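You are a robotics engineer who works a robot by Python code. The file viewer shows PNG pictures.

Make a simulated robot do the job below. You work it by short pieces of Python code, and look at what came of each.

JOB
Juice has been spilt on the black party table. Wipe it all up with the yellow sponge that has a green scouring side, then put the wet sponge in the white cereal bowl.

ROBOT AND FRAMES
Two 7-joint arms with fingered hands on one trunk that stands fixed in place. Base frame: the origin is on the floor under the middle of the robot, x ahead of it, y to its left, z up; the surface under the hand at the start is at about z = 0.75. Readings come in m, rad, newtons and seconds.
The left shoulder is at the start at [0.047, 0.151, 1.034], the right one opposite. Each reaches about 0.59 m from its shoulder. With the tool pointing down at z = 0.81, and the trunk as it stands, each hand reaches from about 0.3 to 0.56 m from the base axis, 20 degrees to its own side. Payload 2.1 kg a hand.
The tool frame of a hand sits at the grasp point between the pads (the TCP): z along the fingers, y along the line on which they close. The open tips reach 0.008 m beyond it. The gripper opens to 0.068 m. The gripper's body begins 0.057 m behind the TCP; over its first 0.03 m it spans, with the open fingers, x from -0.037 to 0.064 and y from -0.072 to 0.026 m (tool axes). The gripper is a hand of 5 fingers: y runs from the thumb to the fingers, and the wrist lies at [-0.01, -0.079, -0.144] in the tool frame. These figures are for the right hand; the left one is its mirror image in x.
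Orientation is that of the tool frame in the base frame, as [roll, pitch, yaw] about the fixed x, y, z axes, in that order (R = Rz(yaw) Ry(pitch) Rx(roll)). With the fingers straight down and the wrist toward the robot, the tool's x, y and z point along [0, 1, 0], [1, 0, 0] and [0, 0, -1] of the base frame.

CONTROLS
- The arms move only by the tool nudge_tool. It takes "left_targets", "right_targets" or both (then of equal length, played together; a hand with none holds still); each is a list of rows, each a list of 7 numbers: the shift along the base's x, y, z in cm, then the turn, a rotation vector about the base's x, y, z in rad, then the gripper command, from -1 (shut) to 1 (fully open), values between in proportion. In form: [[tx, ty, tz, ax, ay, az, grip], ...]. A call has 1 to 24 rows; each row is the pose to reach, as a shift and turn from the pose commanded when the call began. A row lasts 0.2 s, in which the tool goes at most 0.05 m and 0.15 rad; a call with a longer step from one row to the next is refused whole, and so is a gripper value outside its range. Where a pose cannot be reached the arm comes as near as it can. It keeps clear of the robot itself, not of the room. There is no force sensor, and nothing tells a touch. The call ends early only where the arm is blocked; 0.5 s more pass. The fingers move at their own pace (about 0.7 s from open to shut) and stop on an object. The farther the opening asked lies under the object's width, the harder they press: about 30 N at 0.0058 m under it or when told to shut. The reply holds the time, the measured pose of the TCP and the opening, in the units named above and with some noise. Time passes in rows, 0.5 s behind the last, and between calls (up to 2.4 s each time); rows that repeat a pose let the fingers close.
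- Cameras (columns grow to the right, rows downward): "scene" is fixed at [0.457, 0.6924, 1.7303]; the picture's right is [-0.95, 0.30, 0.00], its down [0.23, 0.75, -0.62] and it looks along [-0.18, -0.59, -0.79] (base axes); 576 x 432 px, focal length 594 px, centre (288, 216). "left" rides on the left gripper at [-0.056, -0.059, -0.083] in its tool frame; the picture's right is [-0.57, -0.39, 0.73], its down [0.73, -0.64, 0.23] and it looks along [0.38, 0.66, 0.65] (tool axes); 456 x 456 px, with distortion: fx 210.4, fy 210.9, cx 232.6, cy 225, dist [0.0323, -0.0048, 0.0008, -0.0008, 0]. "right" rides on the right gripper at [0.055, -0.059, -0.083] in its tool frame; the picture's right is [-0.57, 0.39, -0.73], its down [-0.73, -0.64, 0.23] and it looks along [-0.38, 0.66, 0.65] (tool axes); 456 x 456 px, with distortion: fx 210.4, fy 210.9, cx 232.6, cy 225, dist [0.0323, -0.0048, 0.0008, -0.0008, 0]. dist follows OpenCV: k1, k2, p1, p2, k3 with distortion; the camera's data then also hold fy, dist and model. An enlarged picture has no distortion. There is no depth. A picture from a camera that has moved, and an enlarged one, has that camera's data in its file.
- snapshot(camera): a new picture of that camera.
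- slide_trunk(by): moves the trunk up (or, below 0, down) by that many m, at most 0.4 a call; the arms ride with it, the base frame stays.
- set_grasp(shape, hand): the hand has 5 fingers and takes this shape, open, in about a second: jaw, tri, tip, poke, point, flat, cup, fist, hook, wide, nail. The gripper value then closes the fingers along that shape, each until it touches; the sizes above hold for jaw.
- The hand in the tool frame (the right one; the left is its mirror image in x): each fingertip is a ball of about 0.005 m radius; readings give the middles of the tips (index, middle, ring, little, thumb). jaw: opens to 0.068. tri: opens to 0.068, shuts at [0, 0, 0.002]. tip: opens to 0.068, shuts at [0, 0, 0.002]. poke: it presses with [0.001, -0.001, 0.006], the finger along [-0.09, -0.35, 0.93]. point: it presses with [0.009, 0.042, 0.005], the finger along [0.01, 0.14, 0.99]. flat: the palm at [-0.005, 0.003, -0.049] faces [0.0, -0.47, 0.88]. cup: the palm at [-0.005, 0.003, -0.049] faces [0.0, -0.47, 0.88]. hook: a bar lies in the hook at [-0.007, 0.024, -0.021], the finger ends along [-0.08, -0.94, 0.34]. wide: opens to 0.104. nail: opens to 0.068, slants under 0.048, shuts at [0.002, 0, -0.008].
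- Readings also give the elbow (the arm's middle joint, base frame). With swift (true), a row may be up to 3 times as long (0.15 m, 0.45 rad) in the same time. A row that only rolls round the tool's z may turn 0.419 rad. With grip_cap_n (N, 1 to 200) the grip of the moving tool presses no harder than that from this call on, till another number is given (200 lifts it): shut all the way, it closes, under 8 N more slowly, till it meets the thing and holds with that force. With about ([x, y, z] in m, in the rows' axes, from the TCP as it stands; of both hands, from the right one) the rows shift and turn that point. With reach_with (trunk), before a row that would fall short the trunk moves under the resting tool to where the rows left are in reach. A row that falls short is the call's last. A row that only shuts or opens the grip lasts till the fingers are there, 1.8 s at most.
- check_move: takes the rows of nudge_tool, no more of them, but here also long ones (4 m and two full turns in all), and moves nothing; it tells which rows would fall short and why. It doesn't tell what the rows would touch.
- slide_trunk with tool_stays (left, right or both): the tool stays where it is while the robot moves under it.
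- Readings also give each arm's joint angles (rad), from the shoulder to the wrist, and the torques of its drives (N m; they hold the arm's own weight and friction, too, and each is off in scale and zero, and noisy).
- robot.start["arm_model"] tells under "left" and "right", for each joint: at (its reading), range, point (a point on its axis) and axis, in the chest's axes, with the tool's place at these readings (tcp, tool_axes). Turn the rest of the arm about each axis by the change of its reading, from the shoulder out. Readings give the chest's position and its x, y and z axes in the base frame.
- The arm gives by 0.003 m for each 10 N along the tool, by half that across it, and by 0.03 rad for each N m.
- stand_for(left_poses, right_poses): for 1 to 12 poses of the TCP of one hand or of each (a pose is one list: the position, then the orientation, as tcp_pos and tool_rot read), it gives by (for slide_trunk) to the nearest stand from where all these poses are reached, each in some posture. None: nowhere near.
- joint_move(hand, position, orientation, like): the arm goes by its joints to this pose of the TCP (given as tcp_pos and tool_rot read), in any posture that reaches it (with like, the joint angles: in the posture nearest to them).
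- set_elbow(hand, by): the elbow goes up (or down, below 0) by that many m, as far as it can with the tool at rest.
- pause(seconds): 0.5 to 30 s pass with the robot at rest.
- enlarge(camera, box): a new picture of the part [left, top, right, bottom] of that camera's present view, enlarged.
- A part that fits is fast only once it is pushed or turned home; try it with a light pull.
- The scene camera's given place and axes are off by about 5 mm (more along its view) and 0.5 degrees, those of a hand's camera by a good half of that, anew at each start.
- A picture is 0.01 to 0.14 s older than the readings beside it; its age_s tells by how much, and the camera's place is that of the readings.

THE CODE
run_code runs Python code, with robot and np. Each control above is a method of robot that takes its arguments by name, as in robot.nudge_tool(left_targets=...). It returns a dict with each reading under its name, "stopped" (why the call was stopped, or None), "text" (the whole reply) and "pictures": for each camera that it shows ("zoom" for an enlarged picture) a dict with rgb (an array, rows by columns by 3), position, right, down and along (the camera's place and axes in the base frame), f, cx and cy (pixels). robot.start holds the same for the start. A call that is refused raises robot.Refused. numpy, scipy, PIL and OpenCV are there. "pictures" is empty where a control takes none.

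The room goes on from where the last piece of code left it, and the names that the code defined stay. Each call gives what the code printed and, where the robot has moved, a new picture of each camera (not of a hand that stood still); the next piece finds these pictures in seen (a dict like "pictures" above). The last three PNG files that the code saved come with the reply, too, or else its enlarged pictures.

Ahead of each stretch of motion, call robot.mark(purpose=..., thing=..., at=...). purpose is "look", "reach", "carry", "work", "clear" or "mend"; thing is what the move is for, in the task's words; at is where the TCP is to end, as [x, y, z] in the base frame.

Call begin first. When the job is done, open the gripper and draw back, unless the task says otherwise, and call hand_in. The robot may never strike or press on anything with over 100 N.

Request:
begin()

```text
The code runs in /workdir/runs/start0.
time_s: 0.0
left_tcp_pos: [0.2895, 0.2245, 1.0373]
left_tool_rot: [-3.142, -0.001, 1.57]
left_width: 0.0676
left_shape: jaw
left_fingertips: [[-0.0039, 0.0376, 0.0016], [0.0073, 0.0387, 0.0019], [0.018, 0.0391, -0.0001], [0.0284, 0.0372, -0.0131], [0.0002, -0.0388, 0.0008]]
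left_joint angles: [1.374, 1.178, -0.326, 2.225, 1.491, -2.011, 0.815]
left_joint torques: [2.94, 1.33, 1.81, -0.64, -0.15, 0.11, 0.0]
left_elbow: [0.1412, 0.3488, 1.0261]
right_tcp_pos: [0.4127, -0.0479, 1.0534]
right_tool_rot: [-3.14, 0.002, 1.573]
right_width: 0.0676
right_shape: jaw
right_fingertips: [[0.0041, 0.0384, 0.0018], [-0.007, 0.0393, 0.0028], [-0.0187, 0.039, 0.0], [-0.0279, 0.0364, -0.0131], [-0.0004, -0.0392, 0.0005]]
right_joint angles: [2.004, 0.426, -1.251, 1.532, -1.887, 1.724, -2.11]
right_joint torques: [6.16, -0.08, 2.61, -0.32, -0.19, -0.18, 0.0]
right_elbow: [0.2418, -0.2203, 1.1064]
trunk travel left (down, up): [-0.275, 0.629]
chest position: [0.0317, 0.001, 1.0353]
chest axes: [[0.9921, 0.0002, -0.1255], [-0.0004, 1.0, -0.0012], [0.1255, 0.0012, 0.9921]]
at 0 s; pictures: scene, right, left
```

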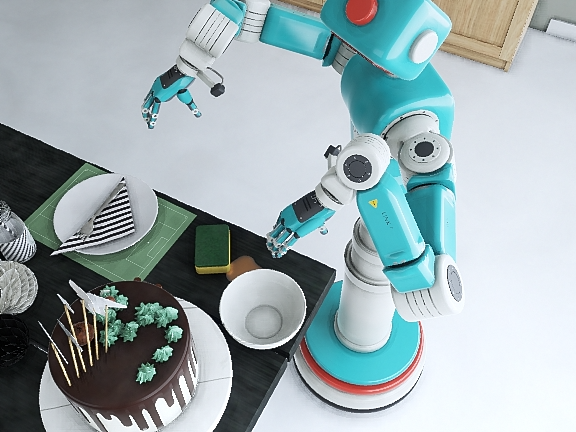

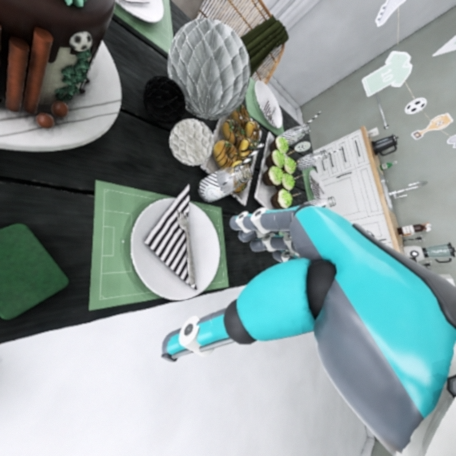

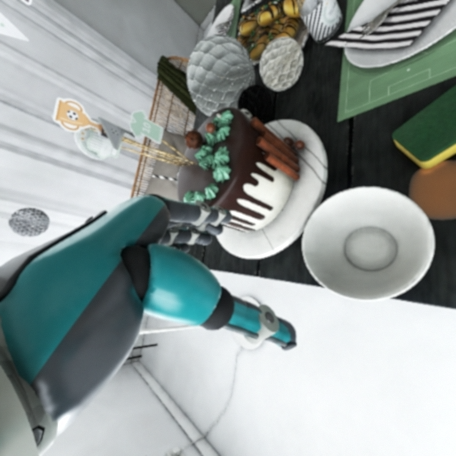

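```python
import numpy as np, json
print(robot.start.keys())
for k,v in robot.start['pictures'].items():
    print(k,{a:b for a,b in v.items() if a!='rgb'})
print(robot.start['arm_model'])
z1=robot.enlarge(camera='scene',box=[180,205,324,313])
print({a:b for a,b in z1['pictures']['zoom'].items() if a!='rgb'})
z2=robot.enlarge(camera='left',box=[300,60,456,310])
z3=robot.enlarge(camera='right',box=[0,190,150,350])
```

```text
dict_keys(['stopped', 'text', 'time_s', 'left_tcp_pos', 'left_tool_rot', 'left_width', 'left_shape', 'left_fingertips', 'left_joint angles', 'left_joint torques', 'left_elbow', 'right_tcp_pos', 'right_tool_rot', 'right_width', 'right_shape', 'right_fingertips', 'right_joint angles', 'right_joint torques', 'right_elbow', 'trunk travel left (down, up)', 'chest position', 'chest axes', 'pictures', 'arm_model'])
scene {'position': array([0.457 , 0.6924, 1.7303]), 'right': array([-0.9547,  0.2977,  0.    ]), 'down': array([ 0.2342,  0.7509, -0.6175]), 'along': array([-0.1838, -0.5895, -0.7866]), 'f': 593.5, 'cx': 288.0, 'cy': 216.0, 'age_s': 0.106}
right {'position': array([0.3539, 0.0073, 1.1371]), 'right': array([ 0.3893, -0.5649,  0.7276]), 'down': array([-0.6397, -0.7341, -0.2277]), 'along': array([ 0.6627, -0.3766, -0.6472]), 'f': 210.4, 'cx': 232.6, 'cy': 225.0, 'fy': 210.9, 'dist': array([ 0.0323, -0.0048,  0.0008, -0.0008,  0.    ]), 'model': 'radial', 'age_s': 0.124}
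left {'position': array([0.2318, 0.1694, 1.1198]), 'right': array([-0.3881, -0.5664, -0.727 ]), 'down': array([-0.6407,  0.7329, -0.229 ]), 'along': array([ 0.6625,  0.3769, -0.6474]), 'f': 210.4, 'cx': 232.6, 'cy': 225.0, 'fy': 210.9, 'dist': array([ 0.0323, -0.0048,  0.0008, -0.0008,  0.    ]), 'model': 'radial', 'age_s': 0.124}
{'left': {'at': [1.37427, 1.17897, -0.32638, 2.22512, 1.49121, -2.00975, 0.81472], 'range': [[-1.15192, 2.96706], [-0.40143, 2.56563], [-2.56563, 2.56563], [0.03491, 2.51327], [-2.86234, 2.86234], [-2.00713, 2.00713], [-3.00197, 3.00197]], 'point': [[0.0153, 0.0905, -0.0001], [0.0153, 0.1496, 0.0], [0.0399, 0.2102, -0.0047], [0.1091, 0.3484, 0.0065], [0.1334, 0.3225, 0.066], [0.1534, 0.2319, 0.167], [0.1919, 0.2321, 0.1277]], 'axis': [[0.0001, -1.0, -0.0012], [0.1908, -0.0011, 0.9816], [-0.3748, -0.9243, 0.0718], [0.7982, -0.3611, -0.4822], [-0.1461, 0.6605, -0.7365], [-0.5192, -0.6849, -0.5112], [-0.7001, -0.0023, 0.714]], 'slides': [False, False, False, False, False, False, False], 'tcp': [0.2506, 0.2224, 0.0346], 'tool_axes': [[-0.0004, 1.0, 0.0028], [0.9916, 0.0001, 0.1294], [0.1294, 0.0028, -0.9916]]}, 'right': {'at': [2.00294, 0.42656, -1.25123, 1.53292, -1.88757, 1.72508, -2.11028], 'range': [[-1.15192, 2.96706], [-0.40143, 2.56563], [-2.56563, 2.56563], [0.03491, 2.51327], [-2.86234, 2.86234], [-2.00713, 2.00713], [-3.00197, 3.00197]], 'point': [[0.0153, -0.0929, -0.0003], [0.0153, -0.1521, -0.0003], [0.0694, -0.1792, 0.0249], [0.2012, -0.2206, 0.0951], [0.2383, -0.1772, 0.1345], [0.2731, -0.061, 0.1983], [0.3116, -0.0609, 0.1591]], 'axis': [[0.0001, -1.0, -0.0012], [0.4229, 0.0011, -0.9062], [0.8251, -0.414, 0.3845], [-0.5192, -0.287, 0.805], [0.2539, 0.8476, 0.466], [-0.6137, 0.5135, -0.5997], [0.6996, 0.0018, -0.7145]], 'slides': [False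, False, False, False, False, False, False], 'tcp': [0.3702, -0.0508, 0.0659], 'tool_axes': [[-0.0014, 1.0, 0.0011], [0.9917, 0.0012, 0.1288], [0.1288, 0.0013, -0.9917]]}}
{'position': array([0.457 , 0.6924, 1.7303]), 'right': array([-0.9547,  0.2977,  0.    ]), 'down': array([ 0.2342,  0.7509, -0.6175]), 'along': array([-0.1838, -0.5895, -0.7866]), 'f': 2373.8, 'cx': 432.0, 'cy': 44.0, 'age_s': 0.106}
at 0 s; pictures: 002_zoom.png, 003_zoom.png, 004_zoom.png
```

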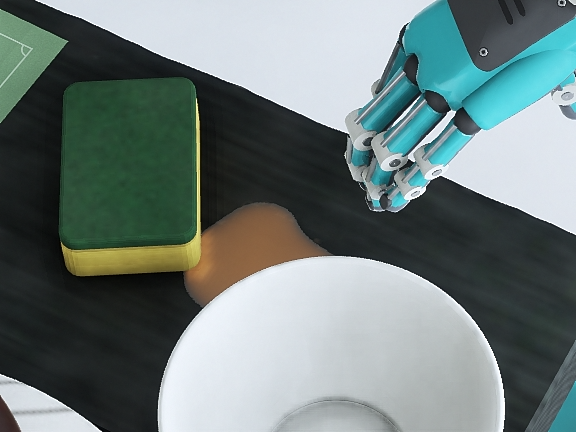

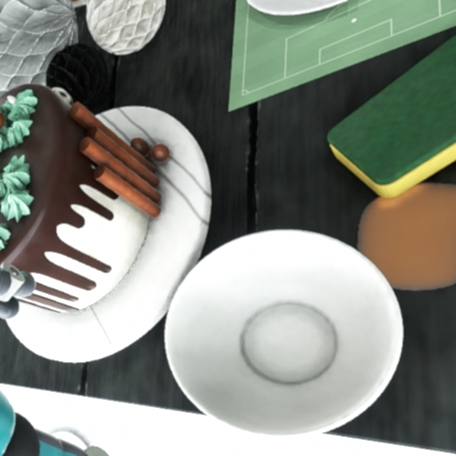

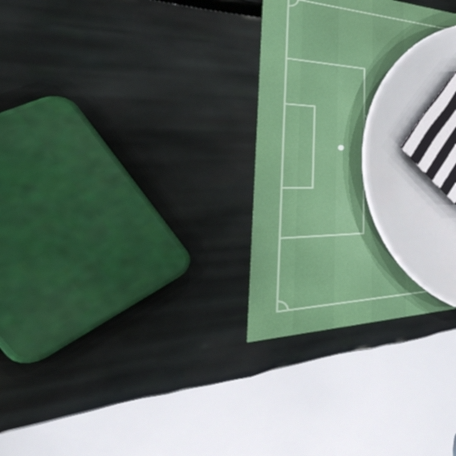

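```python
import cv2
from PIL import Image
from scipy.spatial.transform import Rotation as Rot
def ray(c,u,v):
    if 'dist' in c and c.get('dist') is not None:
        K=np.array([[c['f'],0,c['cx']],[0,c.get('fy',c['f']),c['cy']],[0,0,1]])
        x,y=cv2.undistortPoints(np.array([[[u,v]]],float),K,np.array(c['dist']))[0,0]
    else:
        x=(u-c['cx'])/c['f'];y=(v-c['cy'])/c['f']
    d=np.array(c['along'])+x*np.array(c['right'])+y*np.array(c['down'])
    return np.array(c['position']),d/np.linalg.norm(d)
def onz(c,u,v,z):
    o,d=ray(c,u,v);return o+d*(z-o[2])/d[2]
def proj(c,P):
    P=np.atleast_2d(P)-np.array(c['position'])
    zz=P@np.array(c['along']);x=P@np.array(c['right'])/zz;y=P@np.array(c['down'])/zz
    if 'dist' in c and c.get('dist') is not None:
        k1,k2,p1,p2,k3=c['dist'];r2=x*x+y*y;g=1+k1*r2+k2*r2*r2+k3*r2**3
        x,y=x*g+2*p1*x*y+p2*(r2+2*x*x),y*g+p1*(r2+2*y*y)+2*p2*x*y
    u=c['cx']+c['f']*x; v=c['cy']+c.get('fy',c['f'])*y
    u=np.where(zz>0,u,-1e4)
    return np.stack([u,v],-1)
def tri(*obs):
    A=np.zeros((3,3));b=np.zeros(3);rs=[]
    for c,u,v in obs:
        o,d=ray(c,u,v);M=np.eye(3)-np.outer(d,d);A+=M;b+=M@o;rs.append((o,M))
    p=np.linalg.solve(A,b)
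    return p,[np.linalg.norm(M@(p-o)) for o,M in rs]
def ortho(c,z,xr=(0.2,0.55),yr=(-0.1,0.3),s=0.0005,grid=True):
    xs=np.arange(xr[1],xr[0],-s);ys=np.arange(yr[1],yr[0],-s)
    X,Y=np.meshgrid(xs,ys,indexing='ij')
    uv=proj(c,np.stack([X.ravel(),Y.ravel(),np.full(X.size,z)],-1)).astype(np.float32)
    im=cv2.remap(np.ascontiguousarray(c['rgb']),uv[:,0].reshape(X.shape)-0.5,uv[:,1].reshape(X.shape)-0.5,cv2.INTER_CUBIC)
    if grid:
        for x in np.arange(np.ceil(xr[0]/.05)*.05,xr[1],.05):
            r=int(round((xr[1]-x)/s));cv2.line(im,(0,r),(im.shape[1],r),(0,160,255),1);cv2.putText(im,'%.2f'%x,(2,r-2),0,.45,(255,0,0),1)
        for y in np.arange(np.ceil(yr[0]/.05)*.05,yr[1],.05):
            r=int(round((yr[1]-y)/s));cv2.line(im,(r,0),(r,im.shape[0]),(0,160,255),1);cv2.putText(im,'%.2f'%y,(r+2,12),0,.45,(255,0,0),1)
    return im
S0=robot.start['pictures']
Z1,Z2,Z3=[z['pictures']['zoom'] for z in (z1,z2,z3)]
print('mat corner',tri((Z1,68,41),(Z3,247,342)))
print('mat corner2',tri((S0['scene'],140,282),(Z2,229,111),(S0['right'],95,180)))
print('sponge top far-near corner',tri((Z1,63,244),(Z2,328,138)))
print('sponge corner',tri((Z1,193,240),(Z2,383,184)))
print('sponge corner',tri((Z1,65,85),(Z3,189,262)))
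print('sponge corner',tri((Z1,192,80),(Z3,20,362)))
print('sponge corner',tri((Z1,63,244),(Z2,328,138),(Z3,62,97)))
Image.fromarray(ortho(S0['scene'],0.75)).save('o1.png')
Image.fromarray(ortho(S0['left'],0.75)).save('o2.png')
Image.fromarray(ortho(S0['right'],0.75)).save('o3.png')
```

```text
mat corner (array([ 0.40477461, -0.08139706,  0.7708911 ]), [np.float64(0.006629107914106345), np.float64(0.006629107914106368)])
mat corner2 (array([0.54174926, 0.05734927, 0.77388636]), [np.float64(0.01225714967817165), np.float64(0.012663159051931692), np.float64(0.002378747669811225)])
sponge top far-near corner (array([0.43557988, 0.05336534, 0.78088204]), [np.float64(0.008415120000002024), np.float64(0.008415120000002045)])
sponge corner (array([0.37622522, 0.06935033, 0.78387987]), [np.float64(0.006861302538212765), np.float64(0.006861302538212688)])
sponge corner (array([ 0.41296065, -0.03201061,  0.79894517]), [np.float64(0.006905788152232754), np.float64(0.006905788152232818)])
sponge corner (array([ 0.35470007, -0.01632007,  0.80198902]), [np.float64(0.00469535480758572), np.float64(0.004695354807585636)])
sponge corner (array([0.43328905, 0.05388068, 0.78163887]), [np.float64(0.009668128364730941), np.float64(0.007484721077139541), np.float64(0.0037643862721338447)])
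at 0 s; pictures: o1.png, o2.png, o3.png
```

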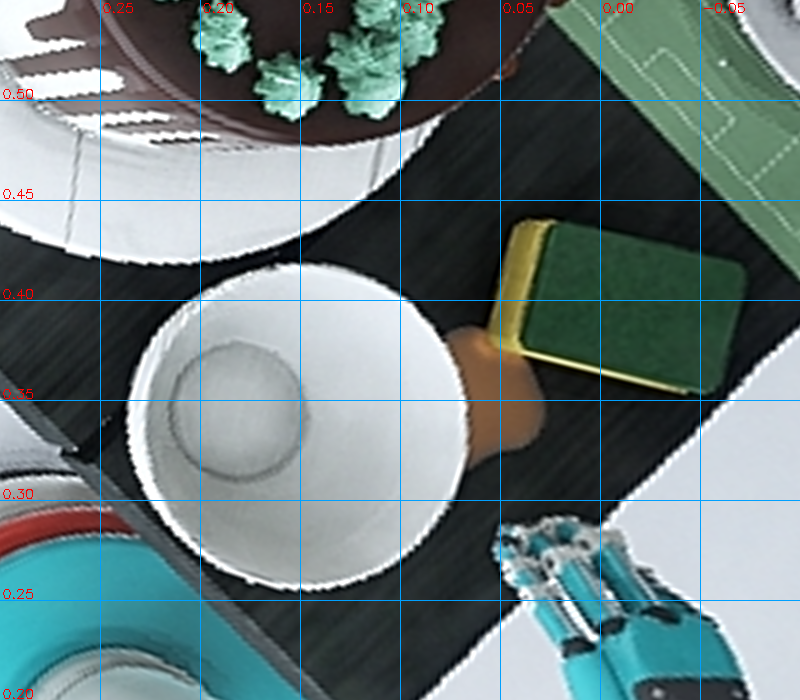

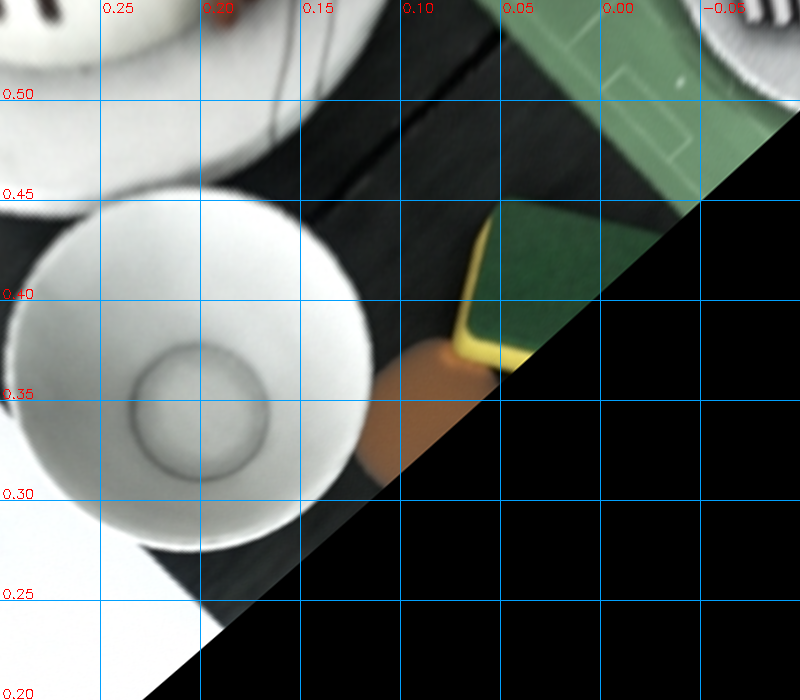

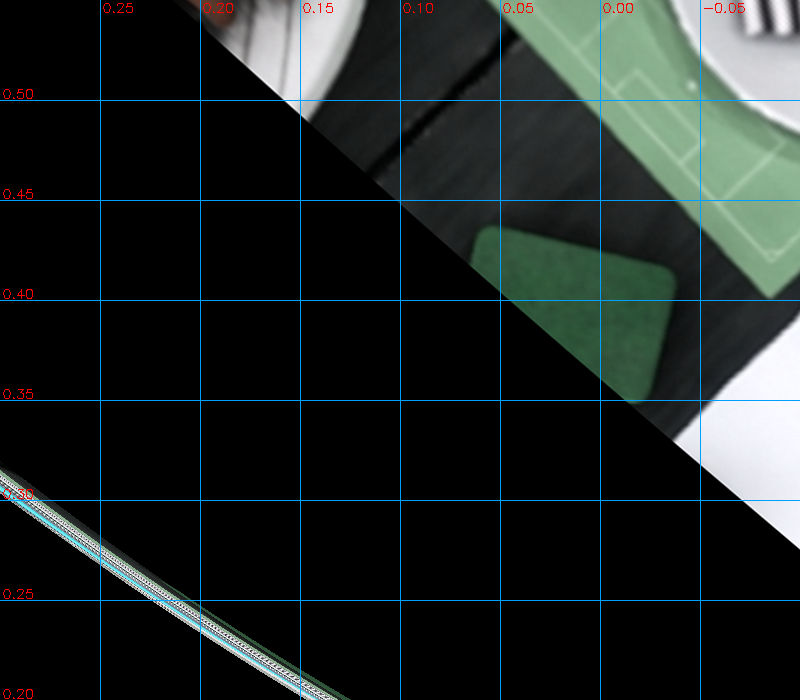

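```python
ZA=robot.enlarge(camera='scene',box=[20,150,204,288])['pictures']['zoom']
ZB=robot.enlarge(camera='left',box=[326,0,456,130])['pictures']['zoom']
ZC=robot.enlarge(camera='right',box=[80,170,240,330])['pictures']['zoom']
def up(c,name,k=2):
    Image.fromarray(c['rgb']).resize((c['rgb'].shape[1]*k,c['rgb'].shape[0]*k),Image.BICUBIC).save(name)
up(ZA,'a.png');up(ZB,'b.png');up(ZC,'c.png')
```

```text
at 0 s; pictures: a.png, b.png, c.png
```

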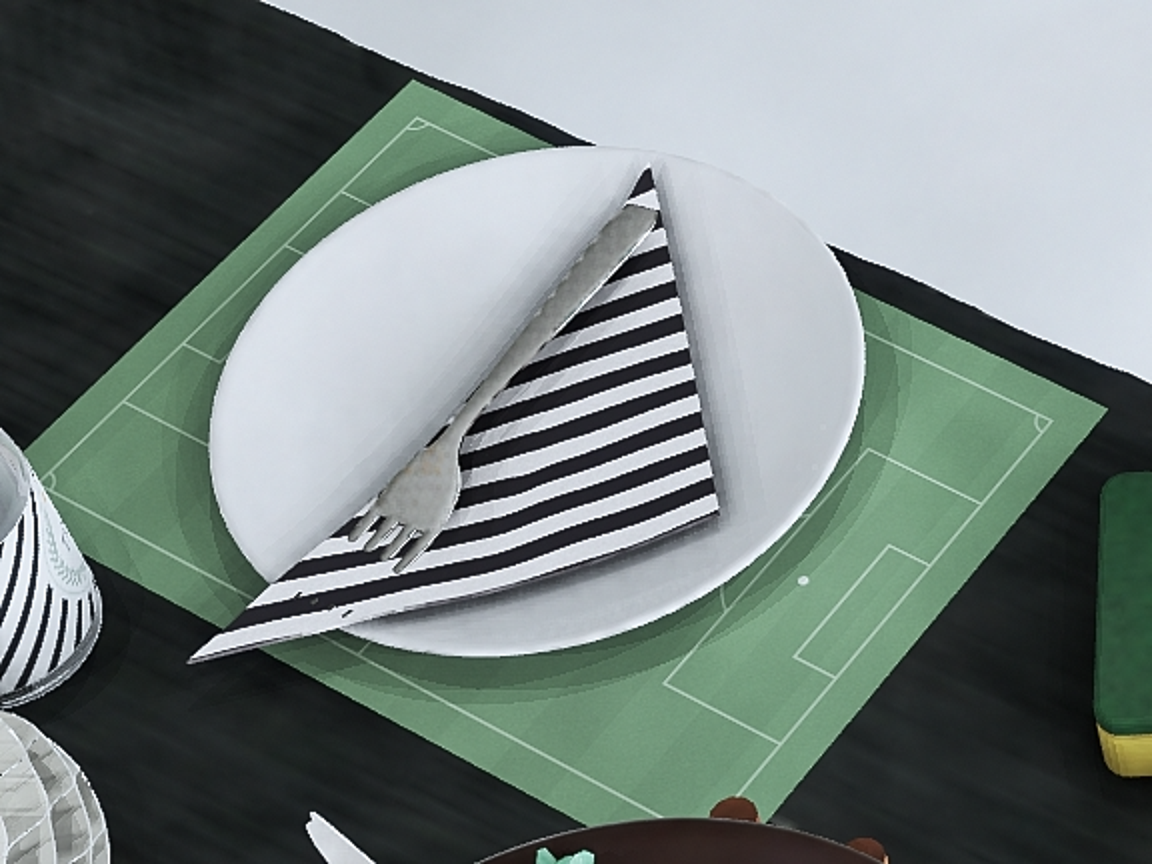

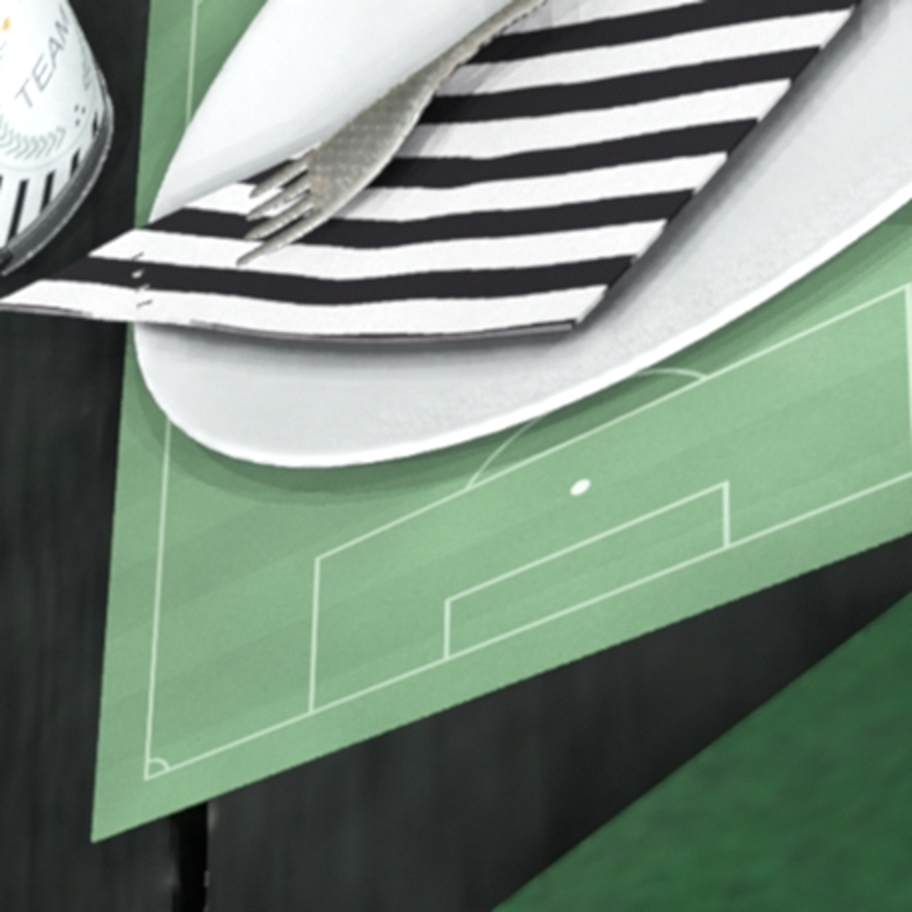

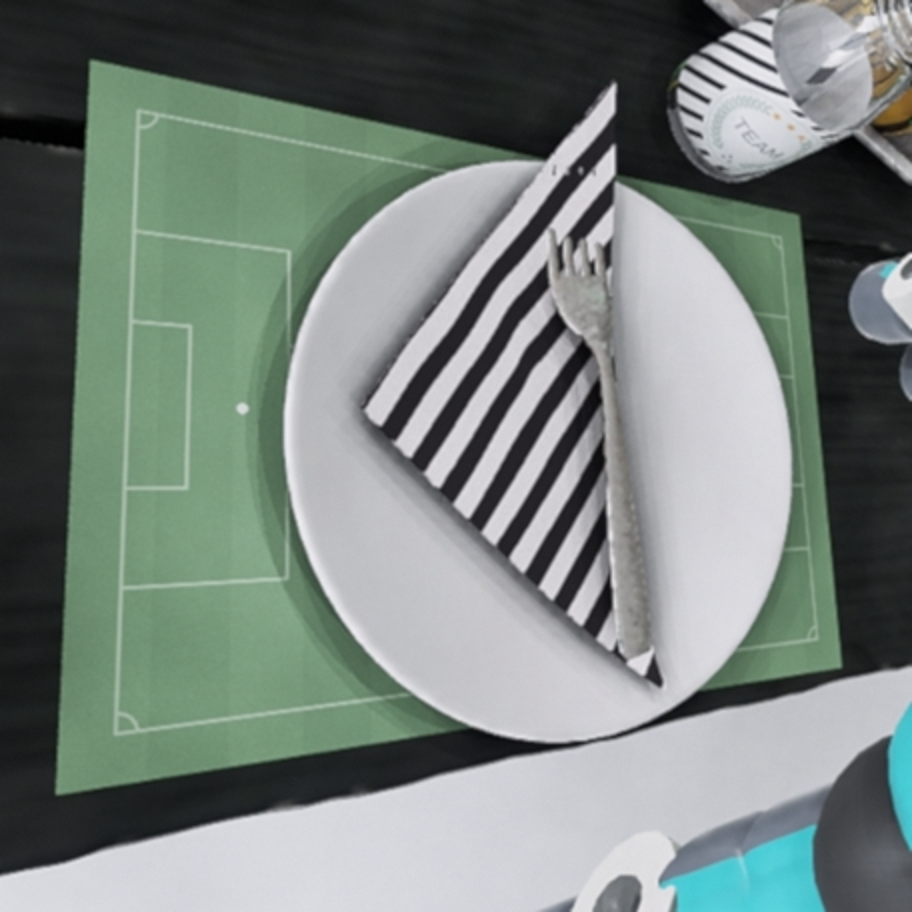

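```python
ZD=robot.enlarge(camera='scene',box=[124,64,220,136])['pictures']['zoom']
ZE=robot.enlarge(camera='scene',box=[248,196,344,268])['pictures']['zoom']
def Rof(rpy): return Rot.from_euler('xyz',rpy).as_matrix()
def tips(r,h): return np.array(r[h+'_tcp_pos'])+np.array(r[h+'_fingertips'])@Rof(r[h+'_tool_rot']).T
for c,h,n in((ZD,'right','a.png'),(ZE,'left','b.png')):
    im=cv2.resize(c['rgb'],None,fx=2,fy=2,interpolation=cv2.INTER_CUBIC)
    uv=proj(c,tips(robot.start,h))*2;print(uv)
    for p in uv: cv2.circle(im,tuple(int(x) for x in p),4,(255,0,0),1)
    Image.fromarray(im).save(n)
```

```text
[[398.8688244  831.8287312 ]
 [379.81652743 784.26851108]
 [364.05461749 712.3934632 ]
 [354.64669844 593.59037377]
 [949.75685271 684.69290052]]
[[341.95564844 610.92978794]
 [360.12481554 688.67539338]
 [382.85464053 751.77554384]
 [423.65323252 755.89833829]
 [958.39271232 479.85130782]]
at 0 s; pictures: a.png, b.png
```

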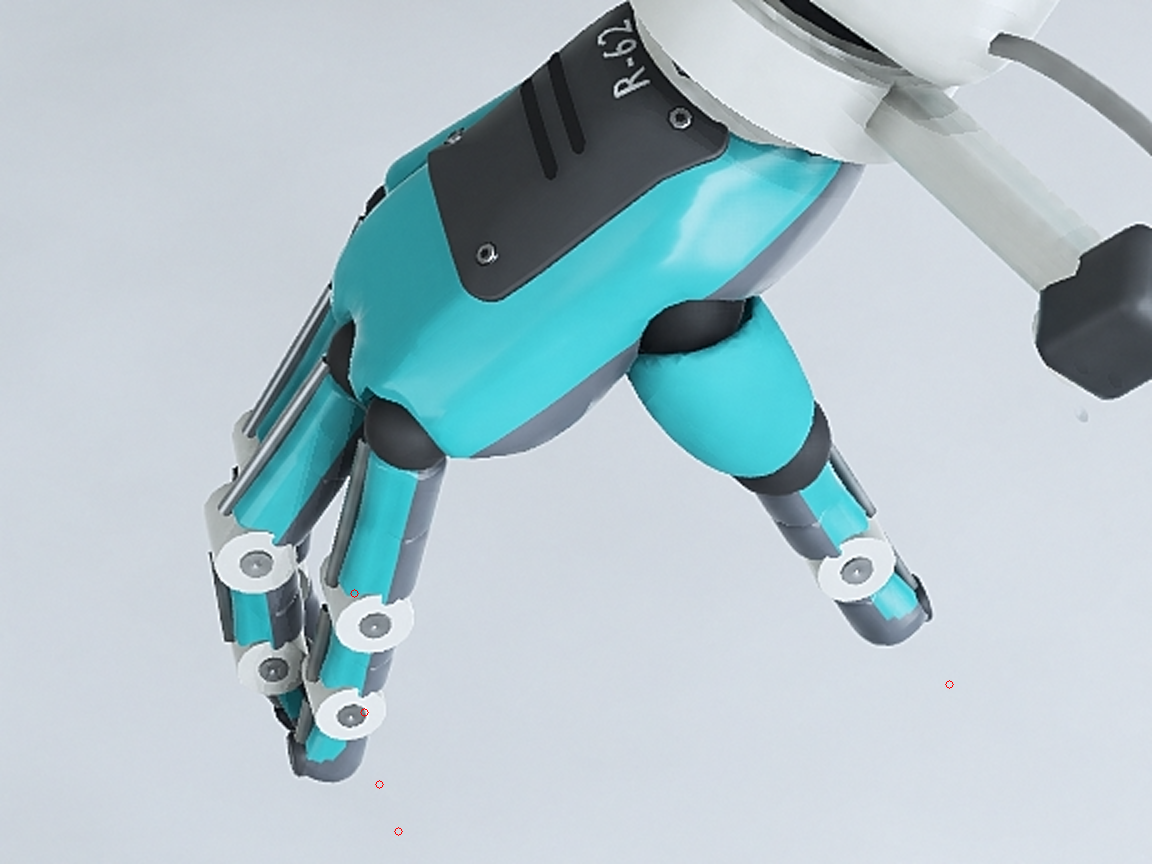

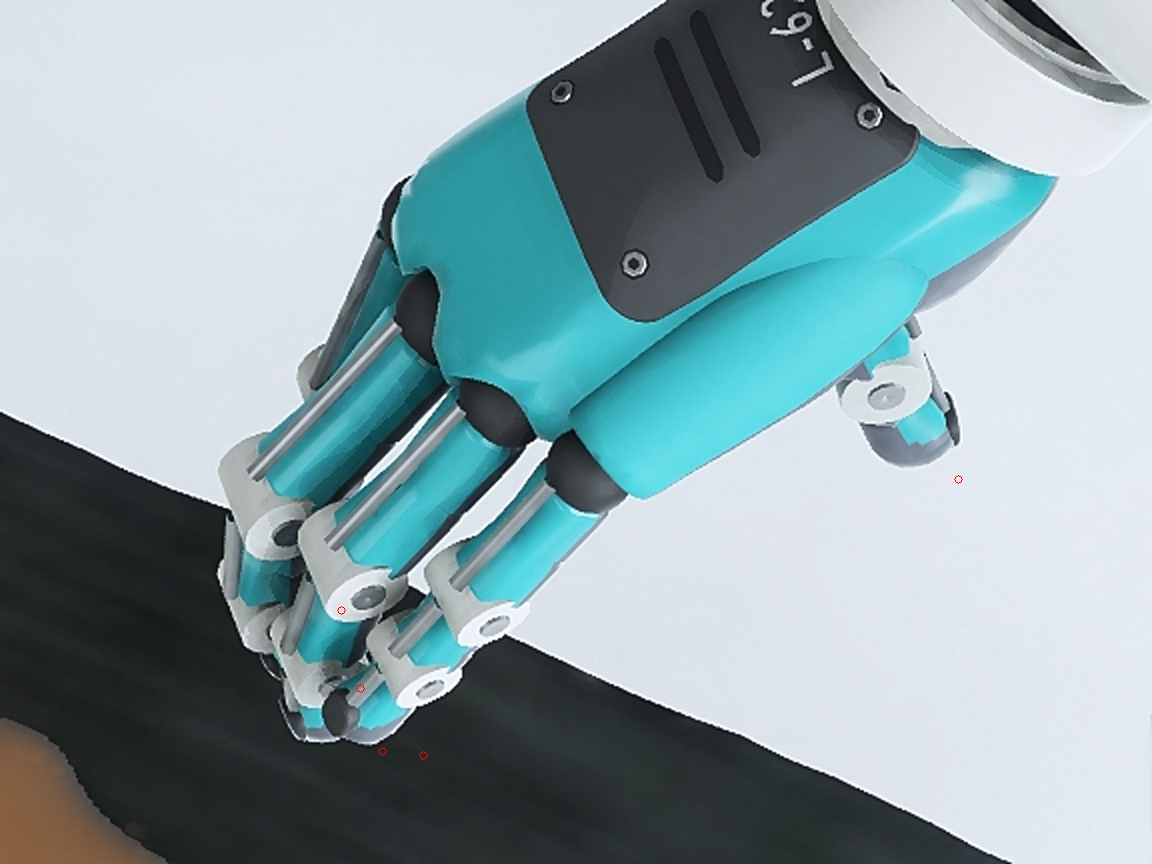

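```python
from scipy.optimize import least_squares
F=[{'A':(803.5,580.5),'B':(580.5,487),'C':(242.5,408.5)},
{'A':(795,657),'B':(448,601),'C':(191,326)},{'A':(889,546),'B':(727,483),'C':(187,488)},
{'A':(835,678),'B':(447,658),'C':(132,321)},{'A':(930,566),'B':(728,547),'C':(126,489)},
{'A':(664,683),'B':(318,559),'C':(290,252)},{'A':(780,744),'B':(311,712),'C':(135,231)},
{'A':(868,449),'B':(908,286),'C':(287,578)},{'A':(981,503),'C':(122,588)},
{'A':(1053,422),'C':(116,734)},{'A':(1108,409),'C':(56,795)},{'B':(147,778),'C':(138,111)},{'B':(92,842),'C':(91,60)},
{'A':(413,79),'C':(842,667)},{'A':(417,117),'C':(817,638)},{'A':(42,483),'C':(781,237)},
{'A':(718,513),'B':(577,326),'C':(363,408)},{'A':(188,662),'C':(615,82)},{'A':(397,571),'B':(238,262),'C':(551,230)}]
nflat=16
def corr(c,p):
    R=Rot.from_rotvec(p[3:]).as_matrix();d=dict(c)
    d['position']=np.array(c['position'])+p[:3]
    for k in('right','down','along'): d[k]=R@np.array(c[k])
    return d
cams={'A':ZA,'B':ZB,'C':ZC}
P0=np.array([tri(*[(cams[k],u/2,v/2) for k,(u,v) in f.items()])[0] for f in F])
tr,tl=tips(robot.start,'right'),tips(robot.start,'left')
known=[(ZD,tr[4],(890,607)),(ZD,tr[0],(328,748)),(ZE,tl[4],(905,427)),(ZE,tl[3],(368,706))]
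def res(x):
    pc={'A':x[0:6],'B':x[6:12],'C':x[12:18]};zt=x[18];P=x[19:].reshape(-1,3);r=[]
    cc={k:corr(cams[k],pc[k]) for k in pc}
    for i,f in enumerate(F):
        for k,uv in f.items(): r+=list((proj(cc[k],P[i])[0]*2-uv)/1.5)
        if i<nflat: r.append((P[i,2]-zt)/0.0003)
    for c,p,uv in known: r+=list((proj(corr(c,pc['A']),p)[0]*2-uv)/10)
    r+=list(pc['A'][:3]/0.006)+list(pc['A'][3:]/0.009)
    for k in 'BC': r+=list(pc[k][:3]/0.003)+list(pc[k][3:]/0.006)
    return np.array(r)
sol=least_squares(res,np.r_[np.zeros(18),0.75,P0.ravel()],x_scale=0.01)
x=sol.x;np.set_printoptions(precision=4,suppress=True,linewidth=150)
print(x[:18].reshape(3,6),x[18],sol.cost, np.sqrt(np.linalg.inv(sol.jac.T@sol.jac)[18,18]))
pS,pL,pR=x[0:6],x[6:12],x[12:18]
ZF=robot.enlarge(camera='scene',box=[184,250,328,358])['pictures']['zoom']
ZG=robot.enlarge(camera='left',box=[290,160,456,326])['pictures']['zoom']
ZH=robot.enlarge(camera='left',box=[376,70,456,230])['pictures']['zoom']
up(ZF,'a.png');up(ZG,'b.png');up(ZH,'c.png')
```

```text
[[-0.002  -0.0058 -0.0035  0.0135  0.0044 -0.0018]
 [-0.0015 -0.0011  0.0006 -0.0048  0.0013 -0.0007]
 [ 0.0016 -0.0001  0.0008  0.0008  0.0012  0.0014]] 0.7463506301163932 6.3737625724908575 0.003152424437570352
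at 0 s; pictures: a.png, b.png, c.png
```

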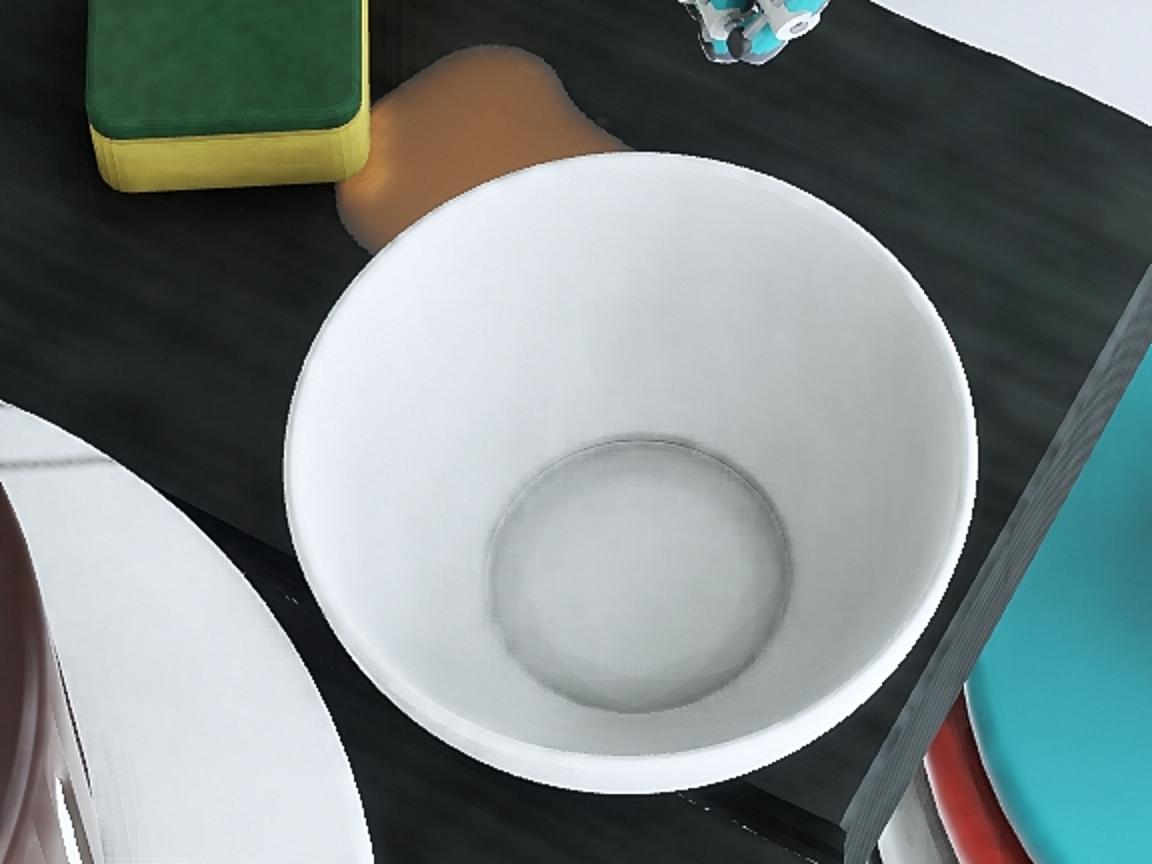

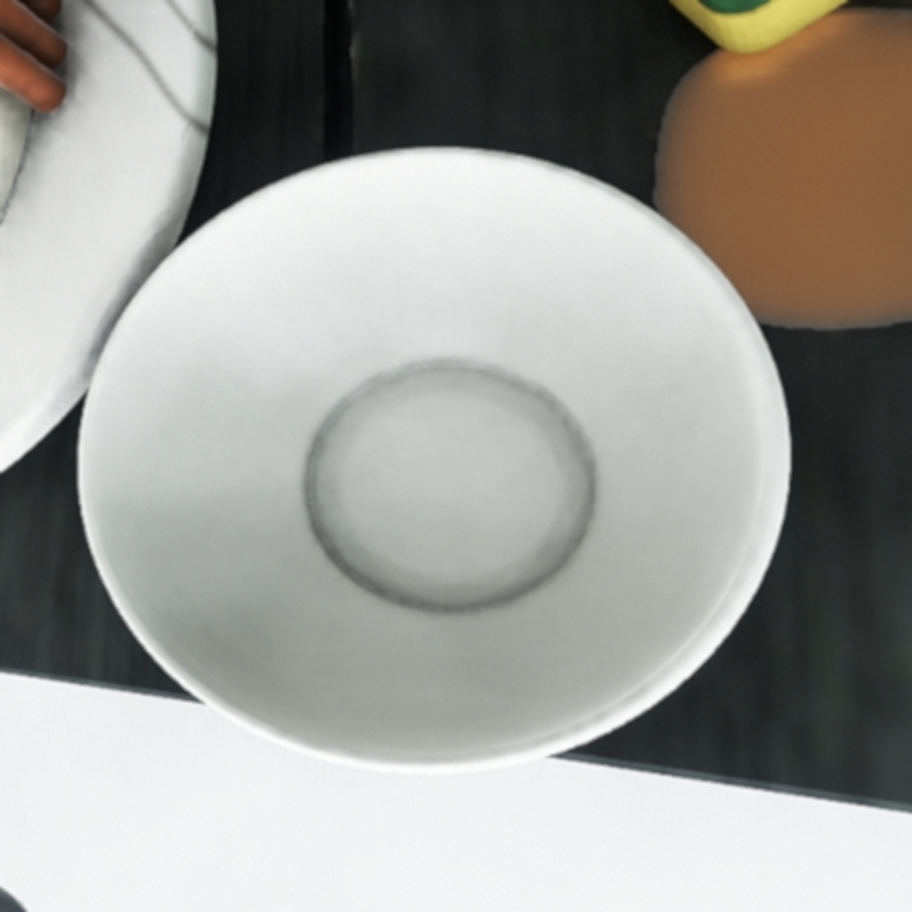

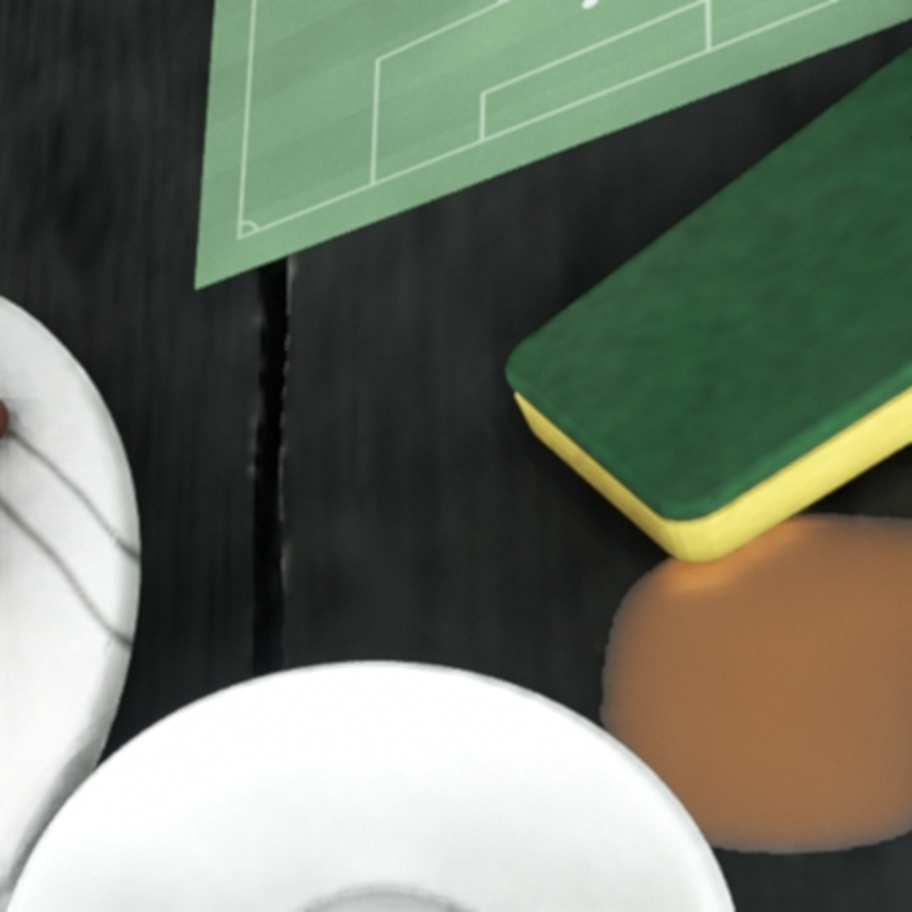

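```python
cF,cG,cH=corr(ZF,pS),corr(ZG,pL),corr(ZH,pL)
c1,c2,c3=corr(Z1,pS),corr(Z2,pL),corr(Z3,pR)
def fitcirc(obs,x0):
    def r(x): return [np.linalg.norm(onz(c,u/2,v/2,x[2])[:2]-x[:2])-x[3] for c,pts in obs for u,v in pts]
    s=least_squares(r,x0,x_scale=.01);return s.x,np.abs(s.fun).max()
rimF=[(640,152),(500,180),(380,252),(284,470),(978,450),(800,186),(920,290),(320,340)]
rimG=[(440,147),(78,460),(178,245),(656,207),(420,773),(200,701),(300,172),(560,165),(110,590)]
print('rim',fitcirc([(cF,rimF),(cG,rimG)],[.34,.2,.81,.075]))
print('floor',fitcirc([(cF,[(640,438),(489,575),(792,570),(635,712)]),(cG,[(450,360),(307,485),(595,485),(450,610)])],[.34,.2,.76,.035]))
# sponge
zt=0.7465
for z in (0.775,0.778,0.781):
    print(z)
    print(' scene',[onz(c1,u,v,z)[:2] for u,v in[(63,81),(193,76),(196,237),(58,243)]])
    print(' left',[onz(cH,u/2,v/2,z)[:2] for u,v in[(500,366),(674,521)]])
    print(' right',[onz(c3,u,v,z)[:2] for u,v in[(67,91),(195,265),(17,370)]])
print('bottom',onz(cF,112/2,192/2,zt),onz(cF,365/2,180/2,zt),onz(cH,698/2,568/2,zt))
spill=np.array([onz(cF,u/2,v/2,zt)[:2] for u,v in[(630,149),(590,118),(565,88),(540,57),(495,44),(450,54),(410,80),(372,106),(337,183),(343,225),(372,252)]]+[onz(cH,u/2,v/2,zt)[:2] for u,v in[(670,560),(625,597),(606,650),(602,720),(710,845),(780,853),(860,848),(910,830),(910,518),(800,515)]])
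print(spill)
Image.fromarray(ortho(corr(Z1,pS),zt,(0.25,0.47),(-0.06,0.2),0.0003)).save('o1.png')
Image.fromarray(ortho(cG,zt,(0.25,0.47),(-0.06,0.2),0.0003)).save('o2.png')
```

```text
rim (array([0.3394, 0.1965, 0.8165, 0.0748]), np.float64(0.0015995850944143936))
floor (array([0.3394, 0.1967, 0.7583, 0.0342]), np.float64(0.001063846380001357))
0.775
 scene [array([ 0.4119, -0.0391]), array([ 0.3493, -0.0231]), array([0.3709, 0.0701]), array([0.4342, 0.0541])]
 left [array([0.4345, 0.0553]), array([0.374 , 0.0708])]
 right [array([0.4352, 0.0561]), array([ 0.4118, -0.0353]), array([ 0.3485, -0.019 ])]
0.778
 scene [array([ 0.4121, -0.0368]), array([ 0.3496, -0.0208]), array([0.3712, 0.072 ]), array([0.4342, 0.0561])]
 left [array([0.4327, 0.0563]), array([0.3728, 0.0717])]
 right [array([0.4345, 0.0557]), array([ 0.4113, -0.0349]), array([ 0.3486, -0.0187])]
0.781
 scene [array([ 0.4122, -0.0345]), array([ 0.3499, -0.0186]), array([0.3714, 0.074 ]), array([0.4343, 0.0581])]
 left [array([0.4309, 0.0573]), array([0.3715, 0.0725])]
 right [array([0.4339, 0.0552]), array([ 0.4109, -0.0346]), array([ 0.3486, -0.0185])]
bottom [0.431  0.0557 0.7465] [0.3718 0.0704 0.7465] [0.3733 0.0698 0.7465]
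[[0.308  0.0808]
 [0.3149 0.0693]
 [0.3184 0.0591]
 [0.3219 0.0485]
 [0.3315 0.0415]
 [0.3429 0.0411]
 [0.3542 0.0456]
 [0.365  0.0502]
 [0.3785 0.0692]
 [0.3799 0.0812]
 [0.3751 0.0906]
 [0.3794 0.0708]
 [0.3803 0.0826]
 [0.3737 0.095 ]
 [0.3616 0.1091]
 [0.3243 0.12  ]
 [0.314  0.1139]
 [0.3051 0.1049]
 [0.3021 0.0971]
 [0.3499 0.0429]
 [0.3664 0.0508]]
at 0 s; pictures: o1.png, o2.png
```

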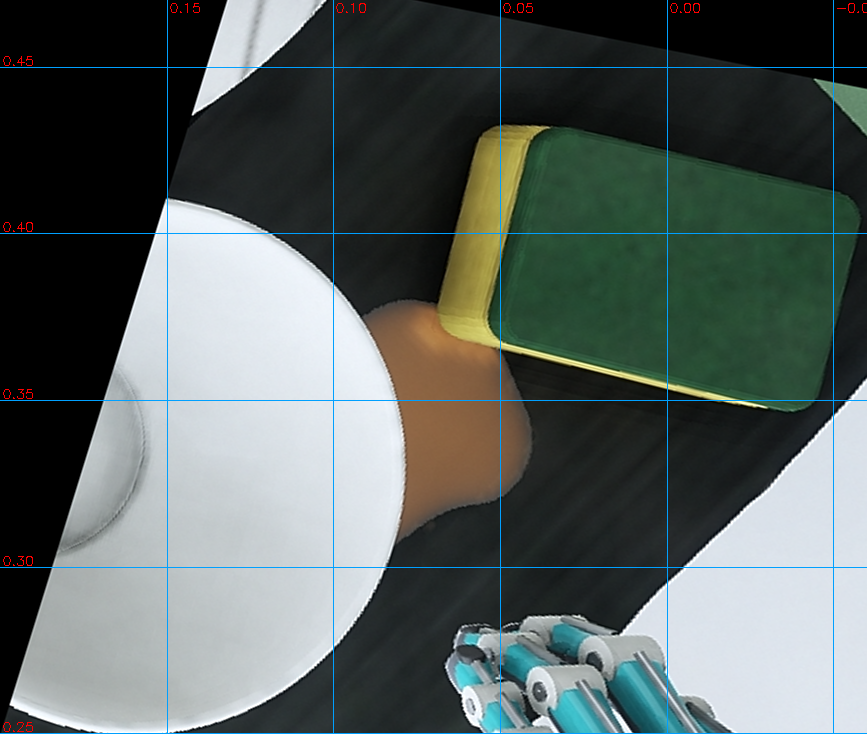

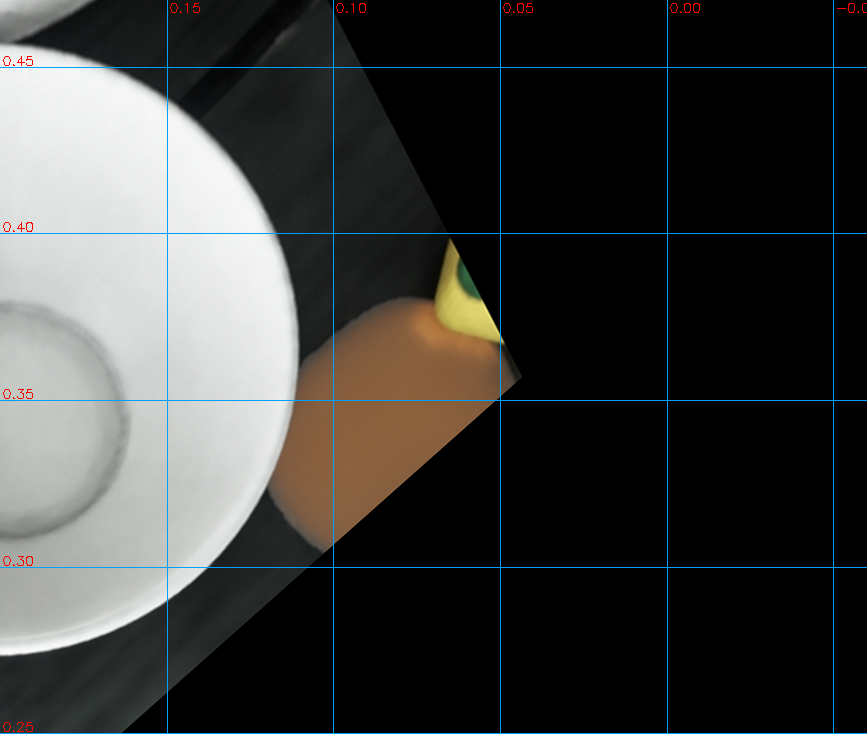

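```python
def Ryaw(deg): return Rot.from_euler('xyz',[np.pi,0,np.pi/2+np.radians(deg)])
cmd={'p':np.array(robot.start['left_tcp_pos'],float),'R':Rot.from_euler('xyz',robot.start['left_tool_rot'])}
def rows(poses):
    return [list(map(float,np.r_[(np.array(p)-cmd['p'])*100,(R*cmd['R'].inv()).as_rotvec(),g])) for p,R,g in poses]
def show(r):
    for k in('stopped','time_s','left_tcp_pos','left_tool_rot','left_width','left_fingertips','left_joint angles','left_joint torques','left_elbow','chest position'): print(k,r.get(k))
def go(poses,**kw):
    r=robot.nudge_tool(left_targets=rows(poses),**kw)
    cmd['p']=np.array(poses[-1][0],float);cmd['R']=poses[-1][1];show(r);return r
test=[([0.39,0.012,0.83],Ryaw(-13.9),.7),([0.39,0.012,0.76],Ryaw(-13.9),.7),([0.36,0.05,0.758],Ryaw(0),.7),([0.31,0.075,0.758],Ryaw(-10),.7),([0.37,0.075,0.758],Ryaw(10),.7),([0.35,0.05,0.86],Ryaw(0),.7),([0.339,0.19,0.86],Ryaw(0),.7),([0.339,0.19,0.785],Ryaw(0),.7),([0.32,0.2,0.93],Ryaw(0),.7)]
print(robot.check_move(left_targets=rows(test))['text'])
# bowl's outer silhouette as lines r(z)
bc=np.array([0.3394,0.1966])
for c,uv in((cF,(630,794)),(cG,(715,655)),(cG,(770,560)),(cG,(790,460))):
    print([ (z,round(float(np.linalg.norm(onz(c,uv[0]/2,uv[1]/2,z)[:2]-bc)),4)) for z in (0.8165,0.80,0.79,0.778,0.765)])
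```

```text
every row is in reach
left fingertips at the last pose, as now bent (base frame): [[0.357, 0.195, 0.928], [0.358, 0.206, 0.927], [0.358, 0.217, 0.93], [0.356, 0.227, 0.943], [0.28, 0.199, 0.929]]
[(0.8165, 0.0813), (0.8, 0.0737), (0.79, 0.069), (0.778, 0.0635), (0.765, 0.0575)]
[(0.8165, 0.0746), (0.8, 0.0725), (0.79, 0.0713), (0.778, 0.0698), (0.765, 0.0681)]
[(0.8165, 0.0742), (0.8, 0.0723), (0.79, 0.0711), (0.778, 0.0697), (0.765, 0.0683)]
[(0.8165, 0.0744), (0.8, 0.0731), (0.79, 0.0724), (0.778, 0.0715), (0.765, 0.0707)]
at 0 s; pictures: scene
```

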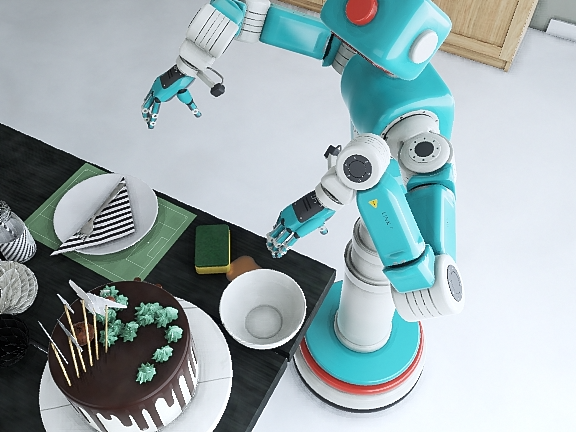

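```python
yaw0=-13.9
ux=np.array([np.cos(np.radians(yaw0)),np.sin(np.radians(yaw0)),0]);uy=np.array([-ux[1],ux[0],0])
sc=np.array([0.3917,0.018,0.0])
G=sc-0.006*uy
pre=np.r_[G[:2],0.815]
robot.mark(purpose='reach',thing='yellow sponge with a green scouring side',at=[float(G[0]),float(G[1]),0.761])
r=robot.set_grasp(shape='wide',hand='left');show(r)
from scipy.spatial.transform import Slerp
def bez(ctrl,n,R0,R1,g0,g1,rend=1.0):
    ctrl=np.array(ctrl,float);t=np.linspace(0,1,400);pts=ctrl[None].repeat(400,0)
    while pts.shape[1]>1: pts=pts[:,:-1]*(1-t)[:,None,None]+pts[:,1:]*t[:,None,None]
    pts=pts[:,0];s=np.r_[0,np.cumsum(np.linalg.norm(np.diff(pts,axis=0),axis=1))];s/=s[-1]
    sl=Slerp([0,1],Rot.concatenate([R0,R1]));out=[]
    for k in range(1,n+1):
        u=k/n;e=0.35*u+0.65*(0.5-0.5*np.cos(np.pi*u));e=min(e,1)
        w=min(1,e/rend)
        out.append((np.array([np.interp(e,s,pts[:,i]) for i in range(3)]),sl(w),g0+(g1-g0)*w))
    return out
path=bez([cmd['p'],[0.33,0.11,0.96],[pre[0],pre[1],0.90],pre],11,cmd['R'],Ryaw(yaw0),1,0.72,0.85)
print(np.array([p[0] for p in path]))
r=go(path)
```

```text
stopped None
time_s 0.9
left_tcp_pos [0.2897, 0.2241, 1.037]
left_tool_rot [-3.14, -0.001, 1.57]
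left_width 0.1025
left_fingertips [[-0.0048, 0.0561, -0.0101], [0.0074, 0.0565, -0.0085], [0.0176, 0.0551, -0.0097], [0.0294, 0.05, -0.0232], [0.0001, -0.0547, -0.0105]]
left_joint angles [1.374, 1.178, -0.326, 2.225, 1.492, -2.009, 0.817]
left_joint torques [2.96, 1.38, 1.83, -0.63, -0.17, 0.12, 0.0]
left_elbow [0.1412, 0.3488, 1.0261]
chest position [0.0317, 0.001, 1.0353]
[[0.2938 0.2125 1.0292]
 [0.3009 0.1939 1.0167]
 [0.3108 0.1695 1.0002]
 [0.3232 0.141  0.9805]
 [0.3375 0.1105 0.9581]
 [0.3525 0.0804 0.9335]
 [0.3668 0.0533 0.907 ]
 [0.3786 0.0321 0.8795]
 [0.3863 0.0188 0.8526]
 [0.3896 0.0132 0.83  ]
 [0.3903 0.0122 0.815 ]]
stopped None
time_s 4.3
left_tcp_pos [0.3892, 0.011, 0.8137]
left_tool_rot [-3.141, -0.002, 1.324]
left_width 0.0901
left_fingertips [[-0.0039, 0.0484, -0.0048], [0.0071, 0.0489, -0.0041], [0.017, 0.0504, -0.0073], [0.0296, 0.046, -0.0188], [-0.0001, -0.0503, -0.0053]]
left_joint angles [1.164, 0.457, -1.267, 1.845, 0.571, -1.396, 1.031]
left_joint torques [4.79, -0.13, 2.59, 1.15, -0.25, 0.0, 0.04]
left_elbow [0.2279, 0.2279, 0.9349]
chest position [0.0336, 0.0004, 1.0371]
at 4 s; pictures: scene, left
```

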